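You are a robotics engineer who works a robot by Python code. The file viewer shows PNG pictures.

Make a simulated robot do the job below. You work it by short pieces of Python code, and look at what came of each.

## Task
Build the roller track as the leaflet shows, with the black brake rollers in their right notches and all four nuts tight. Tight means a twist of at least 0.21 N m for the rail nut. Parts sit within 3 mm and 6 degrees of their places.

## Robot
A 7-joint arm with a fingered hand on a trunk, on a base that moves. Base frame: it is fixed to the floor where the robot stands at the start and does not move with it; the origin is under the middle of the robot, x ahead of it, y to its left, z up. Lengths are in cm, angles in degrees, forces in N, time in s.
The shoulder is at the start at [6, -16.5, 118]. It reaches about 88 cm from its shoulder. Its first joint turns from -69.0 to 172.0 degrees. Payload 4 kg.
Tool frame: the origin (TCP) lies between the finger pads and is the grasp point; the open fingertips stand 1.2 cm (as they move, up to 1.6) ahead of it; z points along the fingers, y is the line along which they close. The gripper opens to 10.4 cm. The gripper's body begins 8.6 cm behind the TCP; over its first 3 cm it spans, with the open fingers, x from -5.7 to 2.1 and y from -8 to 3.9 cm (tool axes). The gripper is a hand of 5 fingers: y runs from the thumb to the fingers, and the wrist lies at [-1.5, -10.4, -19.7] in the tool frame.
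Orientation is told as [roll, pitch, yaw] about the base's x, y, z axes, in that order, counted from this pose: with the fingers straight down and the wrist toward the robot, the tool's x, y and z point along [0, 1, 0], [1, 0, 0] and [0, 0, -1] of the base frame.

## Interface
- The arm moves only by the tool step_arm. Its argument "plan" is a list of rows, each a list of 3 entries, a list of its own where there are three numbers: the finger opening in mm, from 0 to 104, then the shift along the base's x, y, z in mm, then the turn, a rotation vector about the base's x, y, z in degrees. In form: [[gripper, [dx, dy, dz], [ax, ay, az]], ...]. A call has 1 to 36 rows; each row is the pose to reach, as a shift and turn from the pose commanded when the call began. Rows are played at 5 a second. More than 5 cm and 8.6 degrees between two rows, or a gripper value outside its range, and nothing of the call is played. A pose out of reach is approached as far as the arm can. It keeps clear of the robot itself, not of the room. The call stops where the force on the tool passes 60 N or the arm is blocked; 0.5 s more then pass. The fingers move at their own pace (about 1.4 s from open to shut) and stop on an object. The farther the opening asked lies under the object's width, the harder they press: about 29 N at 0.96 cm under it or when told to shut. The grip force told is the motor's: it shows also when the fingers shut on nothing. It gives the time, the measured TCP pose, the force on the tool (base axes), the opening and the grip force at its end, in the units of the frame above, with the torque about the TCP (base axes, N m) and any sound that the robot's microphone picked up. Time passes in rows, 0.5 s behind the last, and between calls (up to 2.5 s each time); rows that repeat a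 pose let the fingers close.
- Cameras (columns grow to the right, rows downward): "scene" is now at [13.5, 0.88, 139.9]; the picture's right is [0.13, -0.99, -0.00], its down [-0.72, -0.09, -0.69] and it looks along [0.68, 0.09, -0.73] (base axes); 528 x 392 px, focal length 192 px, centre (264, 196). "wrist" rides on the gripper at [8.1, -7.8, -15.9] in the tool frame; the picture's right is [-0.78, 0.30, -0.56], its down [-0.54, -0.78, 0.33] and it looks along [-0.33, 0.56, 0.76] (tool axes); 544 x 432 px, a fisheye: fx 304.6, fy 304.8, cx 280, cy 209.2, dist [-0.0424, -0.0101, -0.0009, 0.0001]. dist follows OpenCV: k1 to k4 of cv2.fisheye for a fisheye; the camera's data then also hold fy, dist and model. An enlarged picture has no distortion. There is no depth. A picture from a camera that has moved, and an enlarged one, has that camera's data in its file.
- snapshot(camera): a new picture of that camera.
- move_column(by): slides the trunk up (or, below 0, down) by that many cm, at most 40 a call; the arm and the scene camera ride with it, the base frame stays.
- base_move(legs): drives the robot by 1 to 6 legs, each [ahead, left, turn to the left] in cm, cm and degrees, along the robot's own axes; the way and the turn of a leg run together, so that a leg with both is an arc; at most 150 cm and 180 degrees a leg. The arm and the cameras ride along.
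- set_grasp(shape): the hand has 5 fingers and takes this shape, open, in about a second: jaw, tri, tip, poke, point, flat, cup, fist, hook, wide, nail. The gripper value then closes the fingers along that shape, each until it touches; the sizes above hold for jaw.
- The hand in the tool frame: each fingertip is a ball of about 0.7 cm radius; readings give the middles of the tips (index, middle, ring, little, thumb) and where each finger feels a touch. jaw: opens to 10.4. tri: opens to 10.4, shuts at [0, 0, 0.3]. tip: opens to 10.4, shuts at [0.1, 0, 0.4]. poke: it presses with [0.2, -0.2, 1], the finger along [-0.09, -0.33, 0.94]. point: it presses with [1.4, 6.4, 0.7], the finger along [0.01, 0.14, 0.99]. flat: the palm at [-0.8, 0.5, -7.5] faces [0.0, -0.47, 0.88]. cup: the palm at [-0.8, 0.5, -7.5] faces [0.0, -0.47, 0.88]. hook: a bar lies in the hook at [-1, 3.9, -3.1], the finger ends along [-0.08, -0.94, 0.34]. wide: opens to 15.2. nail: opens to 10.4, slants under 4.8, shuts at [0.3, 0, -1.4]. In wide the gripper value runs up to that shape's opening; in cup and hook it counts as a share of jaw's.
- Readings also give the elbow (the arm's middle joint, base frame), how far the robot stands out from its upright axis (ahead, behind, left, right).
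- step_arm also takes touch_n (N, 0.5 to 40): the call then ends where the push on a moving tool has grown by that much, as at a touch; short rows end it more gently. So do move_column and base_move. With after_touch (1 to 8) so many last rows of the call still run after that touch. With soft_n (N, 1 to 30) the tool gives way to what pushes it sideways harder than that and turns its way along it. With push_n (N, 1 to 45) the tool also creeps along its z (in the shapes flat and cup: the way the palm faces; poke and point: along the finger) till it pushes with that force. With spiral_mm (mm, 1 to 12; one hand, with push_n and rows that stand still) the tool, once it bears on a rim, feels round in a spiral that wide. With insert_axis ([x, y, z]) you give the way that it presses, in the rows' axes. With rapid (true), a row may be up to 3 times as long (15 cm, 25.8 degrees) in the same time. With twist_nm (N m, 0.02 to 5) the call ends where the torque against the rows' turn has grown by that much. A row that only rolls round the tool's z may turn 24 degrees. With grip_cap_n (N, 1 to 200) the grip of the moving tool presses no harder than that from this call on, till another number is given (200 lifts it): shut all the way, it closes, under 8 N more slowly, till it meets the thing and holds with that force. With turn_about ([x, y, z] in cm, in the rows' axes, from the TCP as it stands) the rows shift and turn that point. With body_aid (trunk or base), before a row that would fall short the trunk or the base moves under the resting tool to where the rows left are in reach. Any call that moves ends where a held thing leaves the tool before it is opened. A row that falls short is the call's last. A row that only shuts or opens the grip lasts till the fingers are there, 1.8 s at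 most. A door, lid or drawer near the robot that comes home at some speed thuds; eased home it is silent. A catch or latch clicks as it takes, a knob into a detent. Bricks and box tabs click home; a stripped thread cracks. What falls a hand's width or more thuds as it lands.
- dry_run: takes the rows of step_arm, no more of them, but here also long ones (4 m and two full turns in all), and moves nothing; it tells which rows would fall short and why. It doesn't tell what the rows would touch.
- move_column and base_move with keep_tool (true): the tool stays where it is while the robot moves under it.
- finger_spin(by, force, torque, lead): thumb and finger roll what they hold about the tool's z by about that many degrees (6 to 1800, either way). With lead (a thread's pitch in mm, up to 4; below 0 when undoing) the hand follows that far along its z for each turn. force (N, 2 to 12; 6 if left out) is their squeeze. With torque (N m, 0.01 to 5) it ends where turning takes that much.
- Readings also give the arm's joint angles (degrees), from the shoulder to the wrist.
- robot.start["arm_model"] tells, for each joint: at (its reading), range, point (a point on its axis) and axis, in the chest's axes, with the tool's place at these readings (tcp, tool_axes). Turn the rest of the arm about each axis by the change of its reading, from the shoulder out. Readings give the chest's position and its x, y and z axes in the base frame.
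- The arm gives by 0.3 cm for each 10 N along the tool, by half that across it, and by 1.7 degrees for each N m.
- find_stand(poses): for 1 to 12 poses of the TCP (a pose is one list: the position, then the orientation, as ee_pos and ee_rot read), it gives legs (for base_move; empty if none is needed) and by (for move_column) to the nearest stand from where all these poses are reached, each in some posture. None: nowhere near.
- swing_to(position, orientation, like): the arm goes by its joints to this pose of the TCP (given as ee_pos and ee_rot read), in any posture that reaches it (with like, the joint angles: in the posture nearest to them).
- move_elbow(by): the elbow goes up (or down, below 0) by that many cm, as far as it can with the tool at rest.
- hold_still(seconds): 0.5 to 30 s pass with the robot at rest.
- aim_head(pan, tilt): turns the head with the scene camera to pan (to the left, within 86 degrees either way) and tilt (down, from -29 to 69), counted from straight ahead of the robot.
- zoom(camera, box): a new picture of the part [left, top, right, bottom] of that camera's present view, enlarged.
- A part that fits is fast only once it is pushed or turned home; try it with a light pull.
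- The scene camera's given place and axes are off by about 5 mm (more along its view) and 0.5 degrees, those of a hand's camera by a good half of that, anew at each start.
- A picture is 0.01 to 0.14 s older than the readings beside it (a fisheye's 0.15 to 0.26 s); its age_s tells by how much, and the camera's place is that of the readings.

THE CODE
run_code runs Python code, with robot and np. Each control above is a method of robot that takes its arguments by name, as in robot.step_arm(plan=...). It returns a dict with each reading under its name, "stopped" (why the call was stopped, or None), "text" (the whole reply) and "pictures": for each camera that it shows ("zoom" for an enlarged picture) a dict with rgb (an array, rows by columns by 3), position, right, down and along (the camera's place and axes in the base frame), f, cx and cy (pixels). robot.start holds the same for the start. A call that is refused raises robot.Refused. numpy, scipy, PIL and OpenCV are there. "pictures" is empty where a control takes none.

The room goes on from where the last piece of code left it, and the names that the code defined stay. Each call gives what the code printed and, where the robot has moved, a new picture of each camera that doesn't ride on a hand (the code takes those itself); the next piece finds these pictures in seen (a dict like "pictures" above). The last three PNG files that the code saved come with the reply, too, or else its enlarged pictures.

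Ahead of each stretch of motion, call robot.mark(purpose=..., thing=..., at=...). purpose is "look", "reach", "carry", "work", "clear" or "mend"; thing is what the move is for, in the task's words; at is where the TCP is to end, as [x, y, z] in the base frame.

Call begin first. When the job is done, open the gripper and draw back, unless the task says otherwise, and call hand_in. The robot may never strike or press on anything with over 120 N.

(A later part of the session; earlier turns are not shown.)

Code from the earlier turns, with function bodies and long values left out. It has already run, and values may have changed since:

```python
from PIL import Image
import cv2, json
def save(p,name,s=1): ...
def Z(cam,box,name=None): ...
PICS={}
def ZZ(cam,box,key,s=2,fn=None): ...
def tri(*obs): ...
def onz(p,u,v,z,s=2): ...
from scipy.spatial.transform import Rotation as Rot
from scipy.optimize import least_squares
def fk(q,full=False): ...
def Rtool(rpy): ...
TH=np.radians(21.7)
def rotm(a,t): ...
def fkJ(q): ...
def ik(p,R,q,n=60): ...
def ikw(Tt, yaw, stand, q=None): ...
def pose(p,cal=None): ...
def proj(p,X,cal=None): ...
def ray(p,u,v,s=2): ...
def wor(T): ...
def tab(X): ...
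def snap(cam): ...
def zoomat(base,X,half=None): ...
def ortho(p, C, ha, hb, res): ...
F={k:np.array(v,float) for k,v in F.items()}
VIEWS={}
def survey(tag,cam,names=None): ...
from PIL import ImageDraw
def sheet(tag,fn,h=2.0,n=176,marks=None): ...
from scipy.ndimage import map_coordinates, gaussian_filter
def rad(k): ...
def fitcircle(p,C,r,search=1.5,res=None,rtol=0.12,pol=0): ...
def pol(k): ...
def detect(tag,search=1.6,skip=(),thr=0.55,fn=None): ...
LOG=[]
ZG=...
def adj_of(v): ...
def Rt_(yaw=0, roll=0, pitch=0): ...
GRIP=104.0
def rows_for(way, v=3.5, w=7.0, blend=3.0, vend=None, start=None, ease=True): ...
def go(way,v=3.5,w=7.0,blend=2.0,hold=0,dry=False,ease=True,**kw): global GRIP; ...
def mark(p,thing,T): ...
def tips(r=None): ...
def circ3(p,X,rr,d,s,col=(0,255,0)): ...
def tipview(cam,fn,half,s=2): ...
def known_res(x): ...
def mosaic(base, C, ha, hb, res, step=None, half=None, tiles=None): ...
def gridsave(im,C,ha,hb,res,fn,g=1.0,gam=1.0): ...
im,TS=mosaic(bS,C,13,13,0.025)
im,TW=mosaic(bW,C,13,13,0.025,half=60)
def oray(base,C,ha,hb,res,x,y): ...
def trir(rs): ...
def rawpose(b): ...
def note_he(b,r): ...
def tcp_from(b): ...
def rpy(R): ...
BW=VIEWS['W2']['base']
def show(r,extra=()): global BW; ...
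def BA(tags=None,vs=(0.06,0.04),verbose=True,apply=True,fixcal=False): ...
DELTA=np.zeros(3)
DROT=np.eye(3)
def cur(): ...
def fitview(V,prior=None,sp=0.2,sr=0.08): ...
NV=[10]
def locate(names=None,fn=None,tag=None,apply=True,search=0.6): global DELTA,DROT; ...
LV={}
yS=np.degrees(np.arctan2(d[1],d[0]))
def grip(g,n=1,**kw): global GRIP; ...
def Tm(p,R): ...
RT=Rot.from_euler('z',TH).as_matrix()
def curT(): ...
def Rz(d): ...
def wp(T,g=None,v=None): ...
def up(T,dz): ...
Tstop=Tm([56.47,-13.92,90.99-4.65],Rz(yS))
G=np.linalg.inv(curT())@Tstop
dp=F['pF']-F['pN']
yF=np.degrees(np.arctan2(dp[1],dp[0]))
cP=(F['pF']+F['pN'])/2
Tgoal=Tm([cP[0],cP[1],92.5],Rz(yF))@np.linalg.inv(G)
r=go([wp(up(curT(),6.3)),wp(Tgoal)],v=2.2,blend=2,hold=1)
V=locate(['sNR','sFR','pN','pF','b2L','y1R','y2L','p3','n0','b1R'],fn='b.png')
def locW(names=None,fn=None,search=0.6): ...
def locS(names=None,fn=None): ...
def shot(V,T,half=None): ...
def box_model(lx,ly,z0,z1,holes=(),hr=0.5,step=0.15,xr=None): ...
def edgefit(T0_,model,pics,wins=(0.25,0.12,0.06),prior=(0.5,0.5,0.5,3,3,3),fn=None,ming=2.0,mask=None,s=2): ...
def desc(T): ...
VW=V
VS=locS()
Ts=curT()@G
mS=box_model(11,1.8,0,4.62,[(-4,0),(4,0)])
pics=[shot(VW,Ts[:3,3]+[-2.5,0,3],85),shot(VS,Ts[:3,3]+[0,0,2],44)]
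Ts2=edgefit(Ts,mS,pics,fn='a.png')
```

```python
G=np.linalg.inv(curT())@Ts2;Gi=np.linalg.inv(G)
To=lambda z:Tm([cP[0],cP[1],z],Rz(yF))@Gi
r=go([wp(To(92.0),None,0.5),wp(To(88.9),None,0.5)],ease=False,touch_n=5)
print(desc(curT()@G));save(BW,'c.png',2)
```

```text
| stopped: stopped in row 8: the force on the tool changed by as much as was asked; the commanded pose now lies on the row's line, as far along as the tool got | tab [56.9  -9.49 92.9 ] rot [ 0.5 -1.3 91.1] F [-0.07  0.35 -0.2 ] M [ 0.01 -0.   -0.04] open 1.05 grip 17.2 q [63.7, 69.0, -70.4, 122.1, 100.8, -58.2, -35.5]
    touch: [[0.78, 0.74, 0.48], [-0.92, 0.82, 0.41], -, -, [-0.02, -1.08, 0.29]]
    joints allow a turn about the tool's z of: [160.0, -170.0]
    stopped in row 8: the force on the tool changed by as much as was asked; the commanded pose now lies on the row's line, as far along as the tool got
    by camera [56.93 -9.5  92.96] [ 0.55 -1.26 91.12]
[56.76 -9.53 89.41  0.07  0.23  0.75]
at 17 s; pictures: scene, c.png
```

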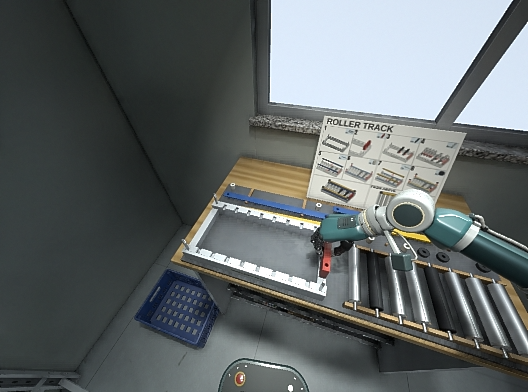

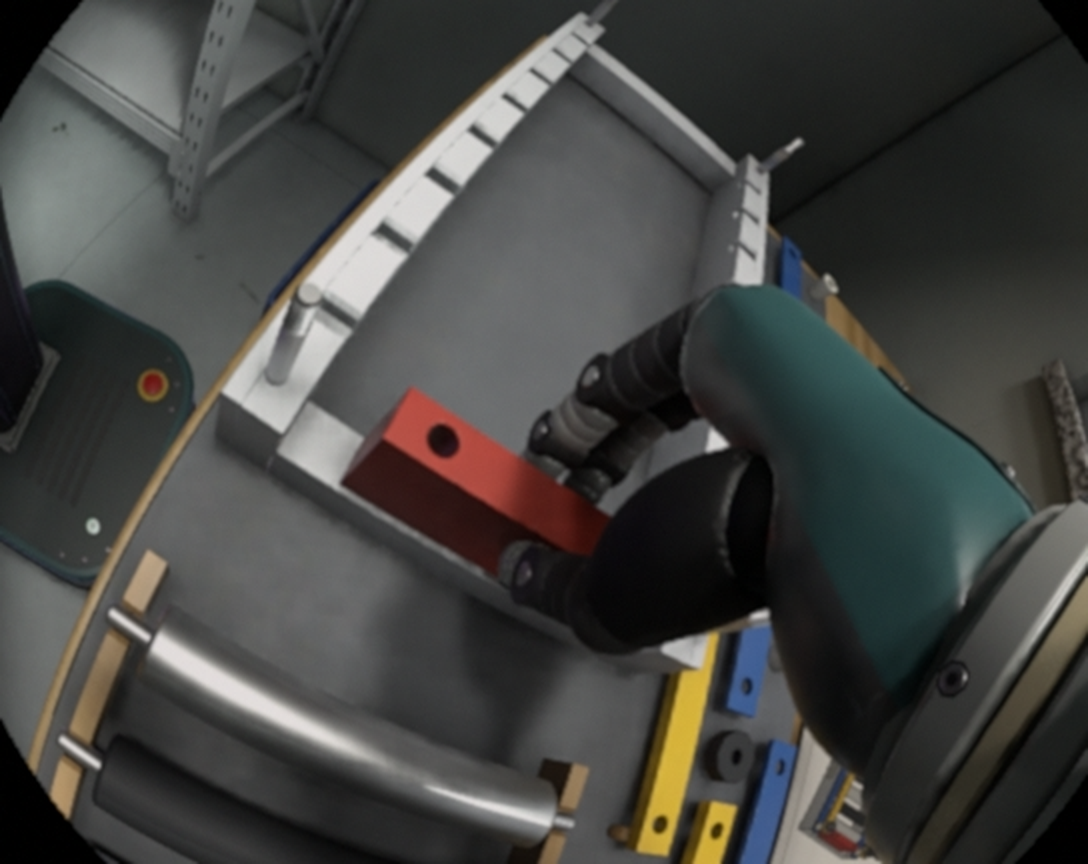

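```python
r3=[l for l in LOG if abs(l['ee_pos'][2]-94.98)<0.02][0]
pS=dict(PICS['tS2']);pW=dict(PICS['tW2'])
o,R=pose(pW);fx=VIEWS['W3']['fix'];pW['adj']=fx
p3,R3=tcp_from(VIEWS['W3']['base']);p3=wor(p3+[-0.1,0.06,0.22])
for k,(a,b) in {'thumbIP':((723,446),(445,793)),'idxDIP':((392,396),(563,124)),'idxtip':((412,402),(530,283)),'thumbtip':((636,434),(447,735))}.items():
    X,e=tri((pS,*a),(pW,*b));print(k,(X-p3)@R3,np.round(e,2))
# side view of the hand in the plane x=0.7 of the tool
def toolplane(p,p0,R0_,x,fn,hy=9,z0=-12,z1=3,res=0.018):
    yy=np.arange(hy,-hy,-res);zz=np.arange(z0,z1,res);Z_,Y_=np.meshgrid(zz,yy,indexing='ij')
    X=p0+np.stack([np.full_like(Z_,x),Y_,Z_],-1)@R0_.T;uv=(proj(p,X)-0.5).astype(np.float32)
    im=cv2.remap(p['rgb'],uv[...,0],uv[...,1],cv2.INTER_CUBIC);I=Image.fromarray((255*(im/255.)**0.6).astype(np.uint8));d=ImageDraw.Draw(I)
    for y in range(-hy+1,hy):
        d.text(((hy-y)/res,2),str(y),fill=(0,255,0))
        for z in range(z0,z1):d.ellipse([(hy-y)/res-1,(z-z0)/res-1,(hy-y)/res+1,(z-z0)/res+1],fill=(255,0,255))
    for z in range(z0,z1):d.text((2,(z-z0)/res),str(z),fill=(0,255,0))
    I.save(fn)
toolplane(pS,p3,R3,1.45,'a.png');toolplane(pS,p3,R3,0.8,'b.png')
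def roller_model(L=15.0,r=1.3,Lp=18.3,rp=0.3):
    def m(cam):
        P=[];D=[];d=np.hypot(cam[1],cam[2]);ph=np.arctan2(cam[2],cam[1])
        for rr,xs in((r,np.arange(-L/2+0.3,L/2-0.2,0.25)),(rp,np.r_[np.arange(L/2+0.3,Lp/2-0.1,0.12),-np.arange(L/2+0.3,Lp/2-0.1,0.12)])):
            al=np.arccos(rr/d)
            for sg in(1,-1):
                for x in xs:
                    if rr==rp and (x-np.sign(x)*L/2)*np.sign(x)>0 and np.sign(x)*cam[0]<L/2 and (abs(x)-L/2)<(r-rp)*(L/2-np.sign(x)*cam[0])/d+0.1:continue
                    P.append([x,rr*np.cos(ph+sg*al),rr*np.sin(ph+sg*al)]);D.append([1,0,0])
        for sx in(1,-1):
            for rr,x,n in((r,L/2,48),(rp,Lp/2,24)):
                for t in np.linspace(-np.pi,np.pi,n,endpoint=False):
                    if abs(t)<np.arccos(rr/d)-0.1 or (sx*cam[0]>x+2 and abs(t)<2.6):
                        P.append([sx*x,rr*np.cos(ph+t),rr*np.sin(ph+t)]);D.append([0,-np.sin(ph+t),np.cos(ph+t)])
        return np.array(P),np.array(D)
    return m
mR=roller_model()
for t in('S2','W2'):
    Vv=VIEWS[t];x,sd,e=fitview(Vv,None);o,R=pose(Vv['base']);dR=Rot.from_rotvec(np.radians(x[3:])).as_matrix();Vv['fix']=(dR,o+wor(x[:3])-dR@o)
for p in TS:p['adj']=VIEWS['S2']['fix']
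for p in TW:p['adj']=VIEWS['W2']['fix']
RK={}
for i in(0,1):
    T=edgefit(Tm([55.9+0.05*i,-18.22-5*i,88.05],Rz(0.6)),mR,TS+TW,prior=(0.5,0.5,0.5,0.01,1,1),fn='c.png' if i==1 else None,s=1);RK[i+1]=T;print(desc(T))
```

```text
thumbIP [ 0.76 -3.26 -1.63] [0.02 0.02]
idxDIP [ 1.62  2.9  -1.01] [0.01 0.01]
idxtip [0.69 2.21 0.51] [0. 0.]
thumbtip [-0.07 -2.19  0.3 ] [0.03 0.03]
edgefit x [-0.07  0.19 -0.13  0.    0.46  0.04] sd [0.01 0.   0.01 0.01 0.1  0.03] inl 462 / 802
[ 55.83 -18.03  87.92   0.     0.46   0.64]
edgefit x [-0.04 -0.17 -0.04 -0.    0.04 -0.04] sd [0.01 0.   0.01 0.01 0.1  0.03] inl 350 / 538
[ 55.91 -23.39  88.01  -0.     0.04   0.56]
at 17 s; pictures: a.png, b.png
```

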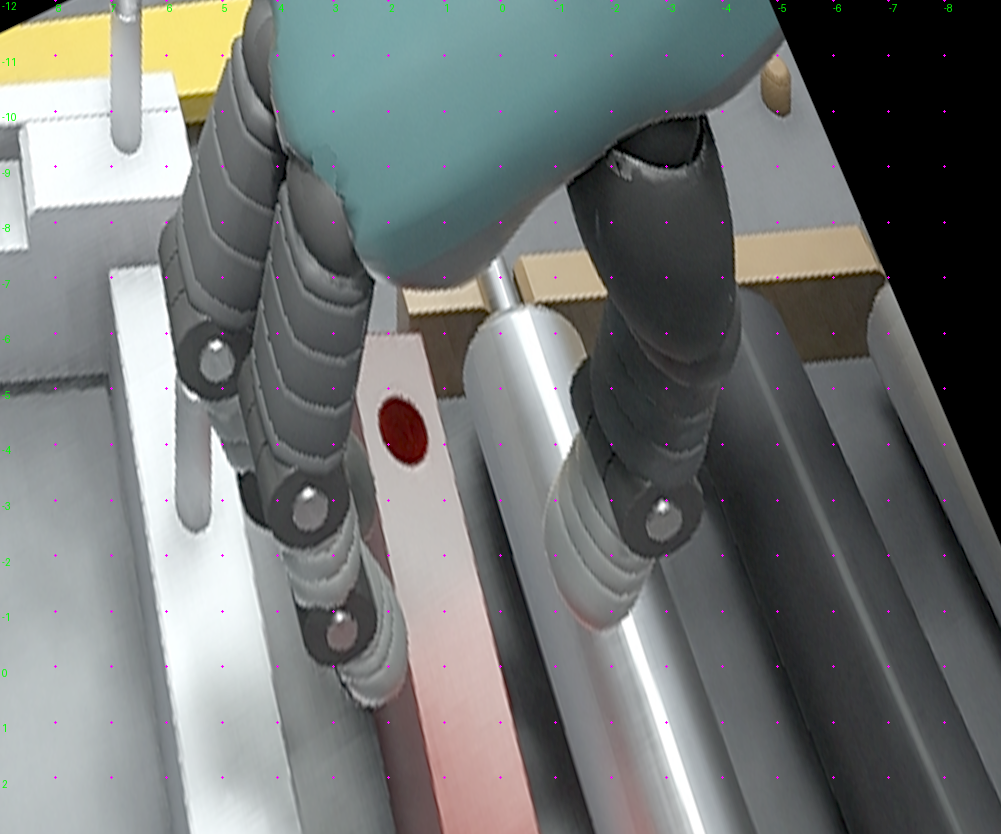

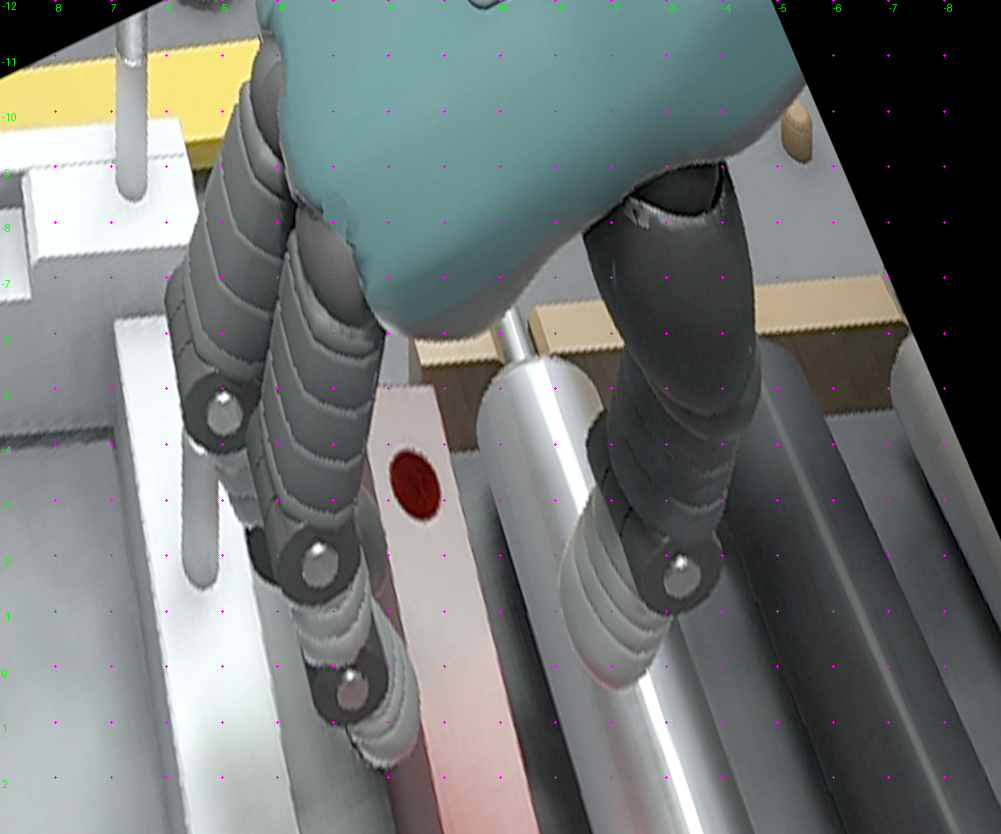

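```python
for r_,rp,L,Lp in((1.4,0.38,15,18.4),(1.5,0.38,15,18.4),(1.5,0.4,14.8,18.2),(1.5,0.35,15,18.2),(1.45,0.35,15,18.4)):
    print(r_,rp,L,Lp)
    for i in(0,1):
        T=edgefit(Tm([55.9+0.05*i,-18.22-5*i,88.05],Rz(0.6)),roller_model(L,r_,Lp,rp),TS+TW,prior=(0.5,0.5,0.5,0.01,1,1));print(desc(T))
mR=roller_model(15,1.5,18.4,0.38)
VW=locW(['sNR','b2L','y1R','y2L','p3','n0'])
pics=[shot(VW,[48,-20,88],50),shot(VW,[64,-20,88],50)]
T=edgefit(Tm([55.95,-23.22,88.05],Rz(0.6)),mR,pics+TS,prior=(0.5,0.5,0.5,0.01,1,1));print(desc(T))
T=edgefit(T,mR,pics,prior=(0.01,0.01,0.01,0.01,0.01,0.01),fn='a.png')
```

```text
1.4 0.38 15 18.4
edgefit x [ 0.06  0.01 -0.44 -0.    0.13 -0.1 ] sd [0.01 0.   0.02 0.01 0.09 0.04] inl 513 / 865
[ 55.96 -18.21  87.61  -0.     0.13   0.5 ]
edgefit x [-0.08 -0.08 -0.07 -0.    0.56 -0.19] sd [0.01 0.   0.01 0.01 0.11 0.04] inl 342 / 535
[ 55.87 -23.3   87.98  -0.     0.56   0.41]
1.5 0.38 15 18.4
edgefit x [-0.1  -0.01 -0.17  0.    0.2  -0.06] sd [0.01 0.   0.01 0.01 0.08 0.03] inl 707 / 989
[ 55.8  -18.23  87.88  -0.     0.2    0.54]
edgefit x [-0.1  -0.01 -0.16  0.    0.42 -0.09] sd [0.01 0.   0.01 0.01 0.09 0.04] inl 475 / 690
[ 55.85 -23.23  87.89  -0.     0.42   0.51]
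1.5 0.4 14.8 18.2
edgefit x [-0.03 -0.01 -0.16  0.    0.16 -0.05] sd [0.01 0.   0.01 0.01 0.07 0.02] inl 754 / 1053
[ 55.87 -18.23  87.89  -0.     0.16   0.55]
edgefit x [-0.08  0.   -0.13 -0.   -0.19  0.1 ] sd [0.01 0.   0.01 0.01 0.09 0.04] inl 482 / 701
[ 55.87 -23.22  87.92  -0.    -0.19   0.7 ]
1.5 0.35 15 18.2
edgefit x [-0.11 -0.01 -0.17 -0.    0.2  -0.07] sd [0.01 0.   0.01 0.01 0.08 0.03] inl 709 / 988
[ 55.79 -18.23  87.88  -0.     0.2    0.53]
edgefit x [-0.06  0.   -0.14 -0.   -0.24  0.14] sd [0.01 0.   0.01 0.01 0.1  0.04] inl 417 / 662
[ 55.89 -23.22  87.91  -0.    -0.24   0.74]
1.45 0.35 15 18.4
edgefit x [ 0.02  0.   -0.27 -0.    1.38 -0.43] sd [0.01 0.   0.01 0.01 0.09 0.03] inl 432 / 957
[ 55.92 -18.22  87.78  -0.01   1.38   0.17]
edgefit x [-0.12  0.01 -0.   -0.    0.99 -0.44] sd [0.01 0.01 0.01 0.01 0.11 0.04] inl 312 / 642
[ 55.83 -23.21  88.05  -0.     0.99   0.16]
locate L14 delta [-0.03 -0.02 -0.04] rot [-0.01  0.01 -0.02] sd [0.03 0.03 0.03] {'sNR': 0.0, 'b2L': 0.0, 'y1R': 0.0, 'y2L': 0.0, 'n0': 0.0}
edgefit x [-0.   -0.08 -0.33  0.    0.13 -0.01] sd [0.01 0.01 0.02 0.01 0.11 0.05] inl 391 / 554
[ 55.95 -23.3   87.72  -0.     0.13   0.59]
edgefit x [ 0.    0.01 -0.   -0.   -0.   -0.  ] sd [0.01 0.01 0.01 0.01 0.01 0.01] inl 75 / 99
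at 17 s; pictures: a.png
```

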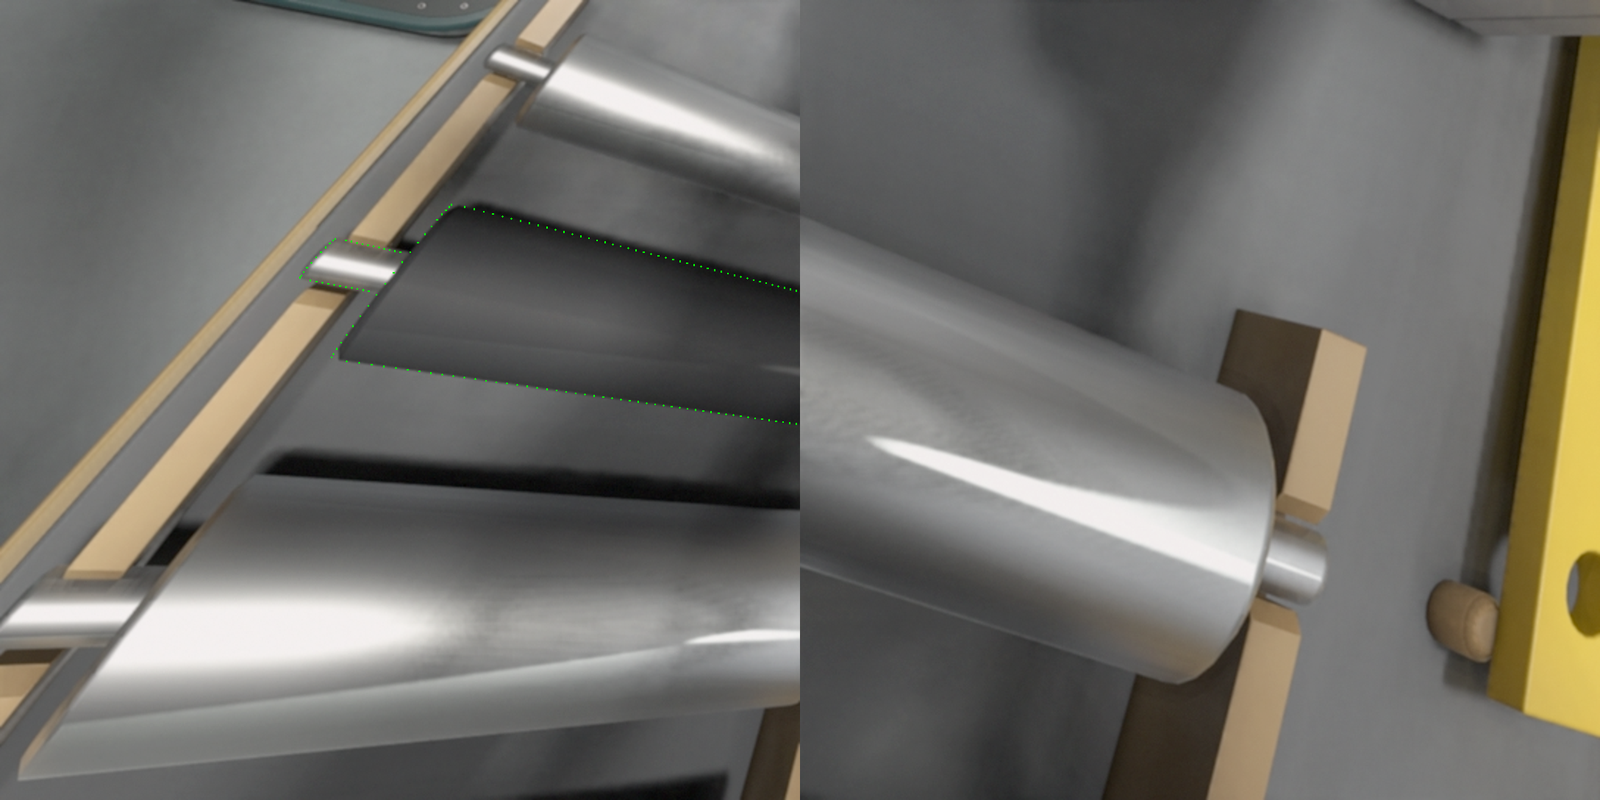

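```python
mR=roller_model(14.8,1.5,18.2,0.35)
_show2=show
def show(r,extra=()):
    global DELTA,DROT
    _show2(r,extra);p,R=tcp_from(BW);DELTA=(tab(r['ee_pos'])-p)/2;DROT=np.eye(3);return r
FC=np.mean([F[k] for k in ZG['s']],0);dd=(F['sNL']+F['sFL']-F['sNR']-F['sFR']);yF=np.degrees(np.arctan2(-dd[0],dd[1]));print(FC,yF)
def fr(a,b,z): return np.r_[(FC+Rz(yF)@[a,b,0])[:2],z]
def notch(i,h=0): return Tm(fr(0,15.4-4.4*(i-1),90.2+h),Rz(yF))
def rack(i): return Tm([55.87+0.05*(i-1),-18.23-5*(i-1),87.9],Rz(yF))
def toolR(yaw,roll=0): return Rot.from_euler('x',roll,degrees=True).as_matrix()@Rtool([0,0,yaw])
DZ=0.65
def graspT(Tr,dz=DZ):
    y=desc(Tr)[5];return Tm(Tr[:3,3]+[0,0,dz],toolR(90+y))
Tg=graspT(rack(2));T0c=curT()
mark('clear','red end stop',T0c[:3,3]+[0,0,3.5])
grip(33,1)
mark('reach','black brake roller',Tg[:3,3])
Ta=up(T0c,3.8);Tb=up(Tg,7.5);Tb[1,3]=-18
r=go([wp(Ta),wp(Tb),wp(up(Tg,3.2))],v=3,blend=2,hold=1)
VW=locW(['sNR','y1R','y2L','p3','p4','n0','n1','n2','b2L'],fn='b.png');save(BW,'c.png',2)
```

```text
[56.6   9.27 95.63] 0.5655784793003765
| stopped: None | tab [56.86 -9.51 92.87] rot [ 0.5 -1.3 91.1] F [-1.11  0.44  0.  ] M [0.02 0.02 0.02] open 3.18 grip 0.0 q [63.6, 69.0, -70.4, 122.1, 100.8, -58.2, -35.5]
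    mean force: [0.19, 0.16, 0.17]
    fingertips: [[0.87, 2.42, 0.43], [-0.9, 2.27, 0.43], [-2.49, -0.75, -5.62], [-3.6, -0.84, -6.21], [-0.13, -2.46, 0.29]]
    joints allow a turn about the tool's z of: [160.0, -170.0]
    by camera [56.89 -9.52 92.93] [ 0.56 -1.27 91.12]
| stopped: None | tab [ 56.01 -23.17  91.74] rot [-0.1 -0.2 90.6] F [-0.63  0.57 -0.2 ] M [-0.03 -0.03 -0.01] open 3.18 grip 0.0 q [56.6, 89.2, -68.6, 118.2, 117.0, -58.8, -63.4]
    joints allow a turn about the tool's z of: [80.0, -150.0]
    by camera [ 55.72 -23.36  91.68] [-0.02 -0.22 90.57]
locate L15 delta [0.2  0.27 0.18] rot [ 0.01  0.02 -0.01] sd [0.04 0.04 0.03] {'sNR': 0.0, 'p3': 0.0}
at 21 s; pictures: scene, b.png, c.png
```

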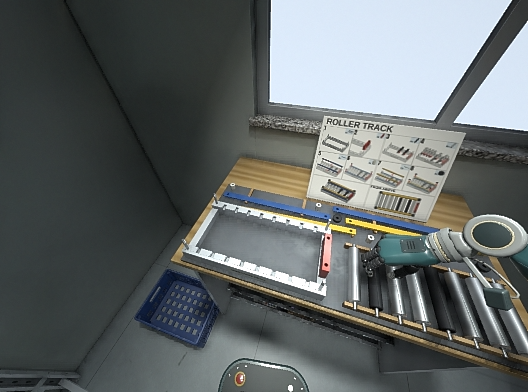

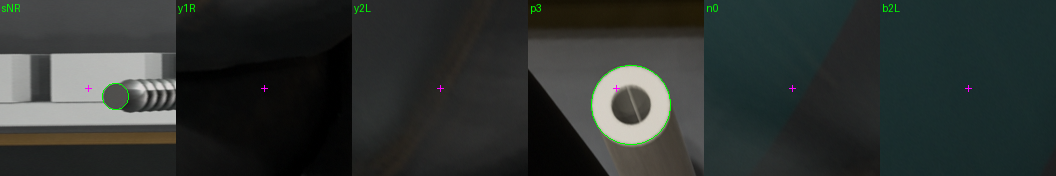

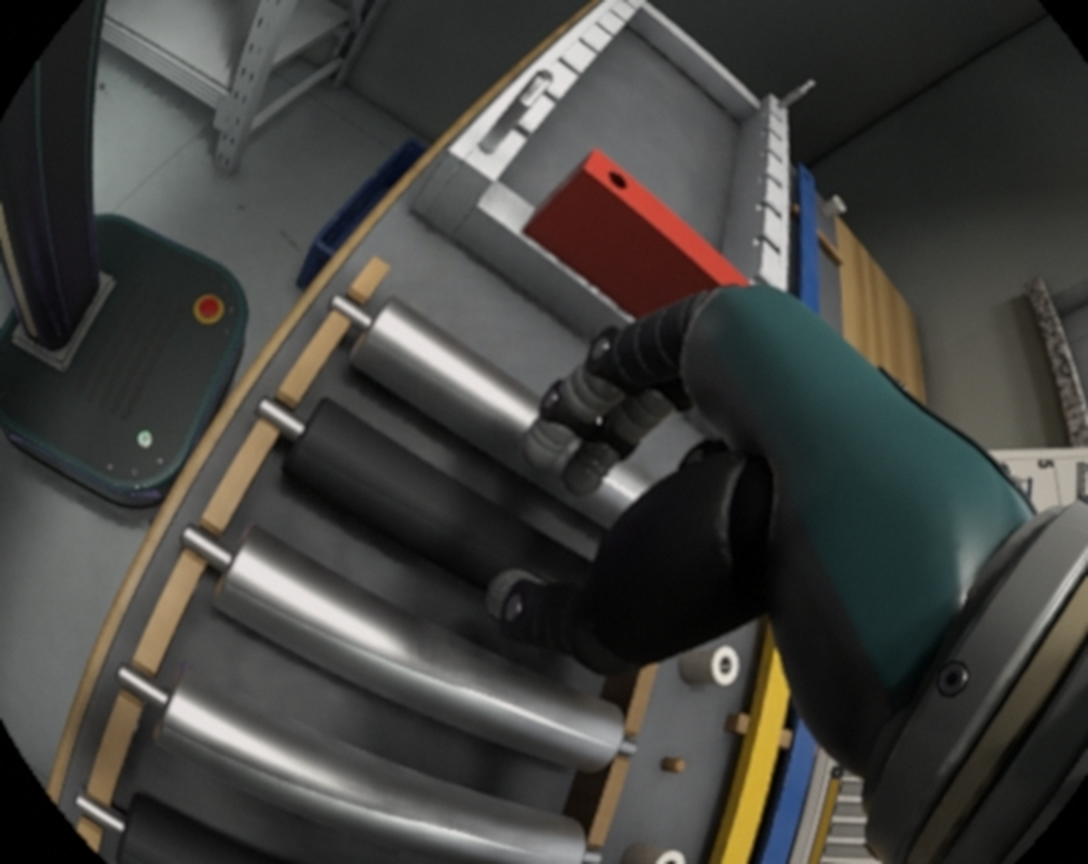

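```python
def multi(ms):
    def m(cam):
        P=[];D=[]
        for mod,T in ms:
            c=(np.linalg.inv(T)@np.r_[cam,1])[:3];p,d=mod(c);P.append(p@T[:3,:3].T+T[:3,3]);D.append(d@T[:3,:3].T)
        return np.vstack(P),np.vstack(D)
    return m
def selfW():
    # present wrist view with the best pose so far
    b=dict(BW);b.pop('adj',None);o,R=pose(b);p,Rr=tcp_from(b);fix=(DROT,wor(p+DELTA)-DROT@wor(p));b['adj']=fix
    return {'base':b,'fix':fix}
def locrack(i,others,fn=None):
    global DELTA
    V=selfW();Tr=rack(i);ms=[(mR,np.linalg.inv(Tr)@rack(j)) for j in [i]+list(others)]
    pics=[shot(V,Tr[:3,3]+[-5,0,0],75),shot(V,Tr[:3,3]+[4,-4,0],70)]
    T=edgefit(Tr,multi(ms),pics,wins=(0.3,0.15,0.08,0.05),prior=(0.2,0.2,0.2,0.1,0.1,0.1),fn=fn)
    d=T[:3,3]-Tr[:3,3];DELTA=DELTA-d;print('shift',-d,'tcp',cur()[0]);return T
print(cur()[0])
T=locrack(2,[1,3],'a.png')
```

```text
[ 55.92 -23.09  91.86]
edgefit x [-0.08  0.02 -0.01  0.23 -0.47  0.05] sd [0.01 0.01 0.02 0.19 0.24 0.06] inl 287 / 324
shift [ 0.08 -0.01  0.01] tcp [ 56.   -23.11  91.87]
at 21 s; pictures: a.png
```

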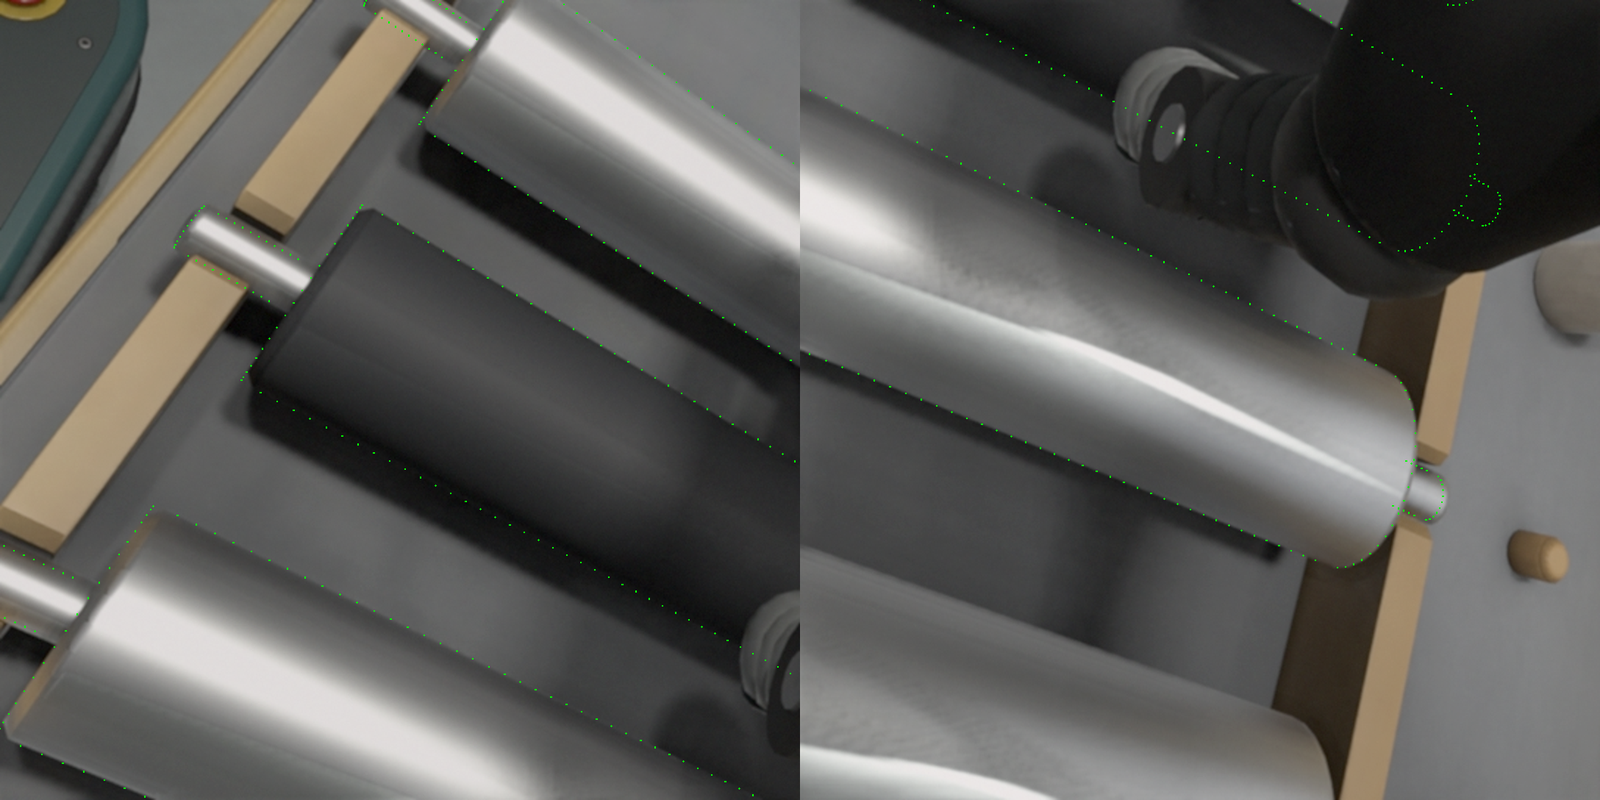

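```python
Tg=graspT(rack(2))
r=go([wp(Tg,None,0.7)],ease=False,touch_n=6)
if not r['stopped']:
    r=grip(18,2,grip_cap_n=16)
save(BW,'c.png',2)
```

```text
| stopped: stopped in row 5: the force on the tool changed by as much as was asked; the commanded pose now lies on the row's line, as far along as the tool got | tab [ 55.86 -23.47  88.82] rot [-0.2  0.  90.4] F [ 0.36 -3.16  1.8 ] M [ 0.12 -0.02 -0.01] open 3.19 grip 0.0 q [53.6, 88.0, -70.5, 117.0, 115.1, -55.2, -65.3]
    touch: [-, [-0.76, 4.29, -0.23], -, -, -]
    joints allow a turn about the tool's z of: [90.0, -150.0]
    stopped in row 5: the force on the tool changed by as much as was asked; the commanded pose now lies on the row's line, as far along as the tool got
    by camera [ 55.89 -23.51  88.81] [-0.16  0.01 90.4 ]
at 23 s; pictures: scene, c.png
```

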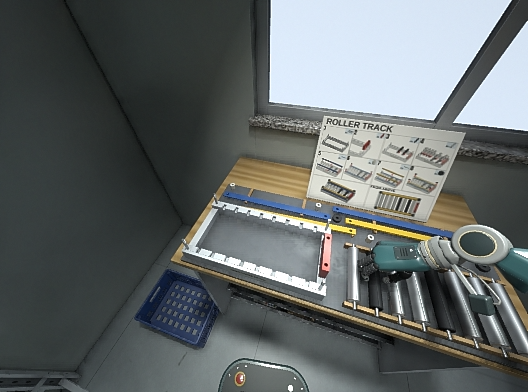

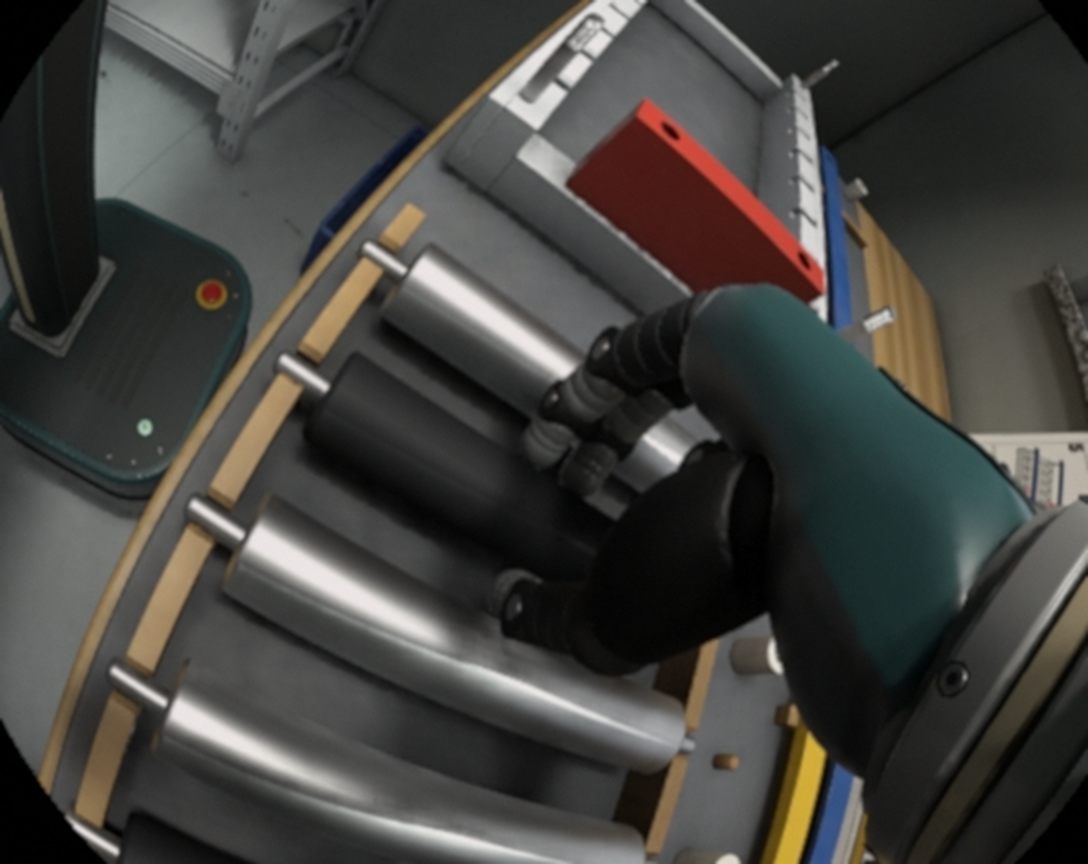

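```python
p,_=cur();print(p)
Tg=Tm([55.92,-23.33,88.66],toolR(90+yF,4))
r=go([wp(Tg,29,0.2)],w=2,ease=False)
r=grip(18,2,grip_cap_n=16)
save(BW,'c.png',2)
```

```text
[ 55.88 -23.49  88.82]
| stopped: None | tab [ 55.94 -23.25  88.61] rot [-0.1 -4.  90.6] F [ 0.34 -2.93  1.2 ] M [ 0.06  0.04 -0.02] open 2.86 grip 0.2 q [52.4, 88.5, -71.1, 115.3, 121.1, -53.5, -71.5]
    touch: [-, [-0.79, 4.04, -0.06], -, -, -]
    joints allow a turn about the tool's z of: [40.0, -150.0]
    by camera [ 55.85 -23.26  88.55] [-0.06 -3.95 90.63]
| stopped: None | tab [ 55.89 -23.28  88.59] rot [ 0.1 -3.8 90.5] F [-0.13 -0.59 -0.2 ] M [0.01 0.01 0.03] open 2.52 grip 15.6 q [52.4, 88.6, -71.1, 115.3, 121.0, -53.5, -71.5]
    mean force: [0.59, -0.42, 0.7]
    fingertips: [[0.95, 1.92, 0.41], [-0.97, 1.85, 0.31], [-2.49, -0.65, -6.02], [-3.65, -0.85, -6.65], [-0.15, -1.96, 0.3]]
    touch: [[0.9, 1.38, 0.36], [-0.88, 1.44, 0.37], -, -, [-0.09, -1.57, 0.28]]
    joints allow a turn about the tool's z of: [40.0, -150.0]
    by camera [ 55.81 -23.28  88.52] [-0.01 -3.84 90.65]
at 26 s; pictures: scene, c.png
```

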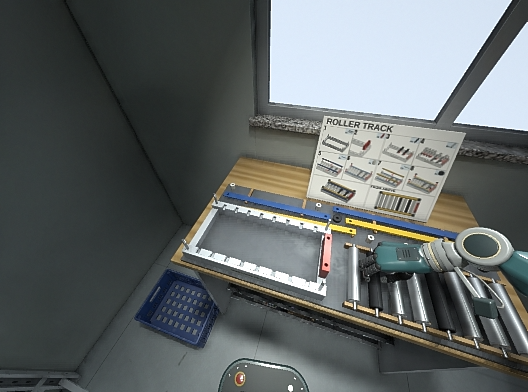

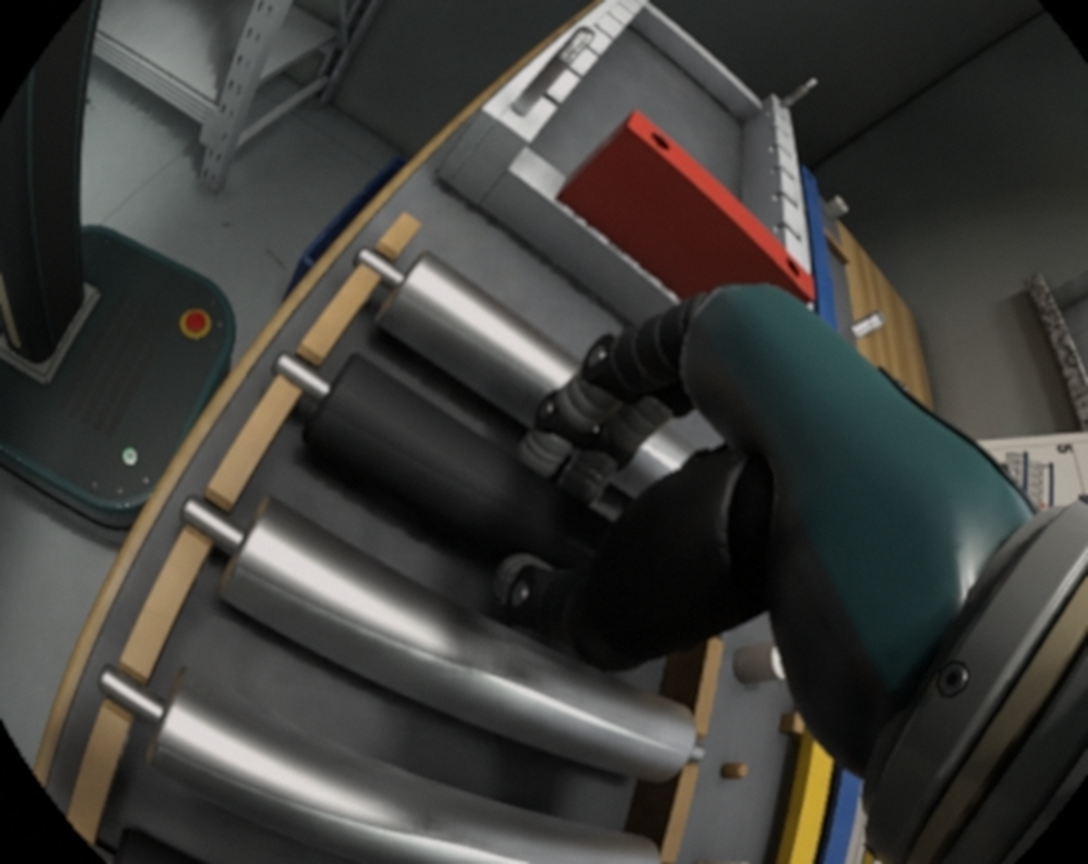

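```python
G=np.linalg.inv(curT())@rack(2)
def tool_for(Tobj,G,roll=0):
    # tool pose that puts the held roller's axis on Tobj's x axis, with the hand leaning by roll about that axis
    y=desc(Tobj)[5];R=Rz(y)@Rot.from_euler('x',roll,degrees=True).as_matrix()@Rtool([0,0,90])
    ax=R@G[:3,0];t=Tobj[:3,0];c=np.cross(ax,t);R=Rot.from_rotvec(c).as_matrix()@R
    return Tm(Tobj[:3,3]-R@G[:3,3],R)
def carry(i,G,roll=0,h=1.7,zc=97.6,v=3.6):
    T0c=curT();Tt=tool_for(notch(i,h),G,roll);o=(T0c@G)[:3,3]
    zt=zc+(Tt[2,3]-(90.2+h));b0=T0c[1,3];b1=Tt[1,3]
    W=[wp(up(T0c,3.5),None,2.2)]
    Tmid=Tt.copy();Tmid[:3,3]=[Tt[0,3]-0.3,min(max(b0+1,-17.5),-15),zt];W.append(wp(Tmid))
    bb=min(b1,-4.0) if b1<0 else max(b1-6,-3.0)
    Tm2=Tt.copy();Tm2[:3,3]=[Tt[0,3],bb+(0 if b1>0 else (b1-bb)*0.7),zt];W.append(wp(Tm2))
    if b1>0:W.append(wp(up(Tt,1.5)))
    W.append(wp(Tt,None,2.2))
    return W
def clearance(W,G,v=3.6,blend=2):
    rows=rows_for(W,v,7,blend);T0c=curT();m=9
    P=np.array([[0,0,0]]+[tab(r[1])/10 for r in rows])+(T0c@G)[:3,3]
    for a,b in zip(P[:-1],P[1:]):
        for t in np.linspace(0,1,10):
            q=a+(b-a)*t
            m=min(m,np.hypot(max(abs(q[1]+9.25)-0.4,0),max(q[2]-95.63,0))-0.35,np.hypot(max(abs(q[1]+9.63)-0.9,0),max(q[2]-93.9,0))-1.5)
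    return round(m,2),len(rows)
W=carry(7,G);print(clearance(W,G))
mark('carry','black brake roller',tool_for(notch(7),G)[:3,3])
if clearance(W,G)[0]>0.7:
    r=go(W,v=3.6,hold=2)
    VW=locW(['sNL','sNR','sFR','sFL','b1R','b2L','y1R','y2L','p2','n0'],fn='b.png');VS=locS()
    Tr=curT()@G;pics=[shot(VW,Tr[:3,3]+[-5,0,0],80),shot(VS,Tr[:3,3]+[-4,0,0],44),shot(VS,Tr[:3,3]+[6,0,0],44)]
    Tr2=edgefit(Tr,mR,pics,wins=(0.35,0.15,0.08,0.05),prior=(0.4,0.4,0.4,0.01,3,3),fn='a.png');print(desc(Tr),desc(Tr2),desc(notch(7)))
```

```text
(np.float64(1.62), 13)
| stopped: None | tab [56.58 -1.62 92.69] rot [ 0.   0.  90.6] F [ 0.61  0.19 -1.9 ] M [-0.04 -0.03  0.02] open 2.51 grip 15.7 q [64.3, 55.0, -70.0, 121.9, 88.3, -61.2, -19.5]
    mean force: [-0.48, 0.19, -1.62]
    touch: [[0.86, 1.55, 0.42], [-0.83, 1.34, 0.52], -, -, [-0.12, -1.38, 0.34]]
    joints allow a turn about the tool's z of: [160.0, -180.0]
    by camera [56.7  -1.8  92.64] [-0.05  0.13 90.69]
locate L16 delta [-0.06  0.13 -0.03] rot [0.43 0.26 0.02] sd [0.03 0.02 0.04] {'sNR': 0.01, 'sFR': 0.0, 'sFL': 0.01, 'p2': 0.01}
scene fix [ 0.03  0.01 -0.    0.01  0.01  0.01] {'sNL': 0.0, 'sFL': 0.0, 'sNR': 0.0, 'b1L': 0.0, 'p1': 0.0, 'p2': 0.0}
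edgefit x [-0.12 -0.04 -0.07 -0.   -0.28 -0.28] sd [0.01 0.   0.02 0.01 0.27 0.07] inl 214 / 307
[56.71 -1.66 91.96 -3.48  0.03  0.63] [56.59 -1.71 91.89 -3.48 -0.27  0.37] [56.71 -1.73 90.2   0.    0.    0.57]
at 29 s; pictures: scene, b.png, a.png
```

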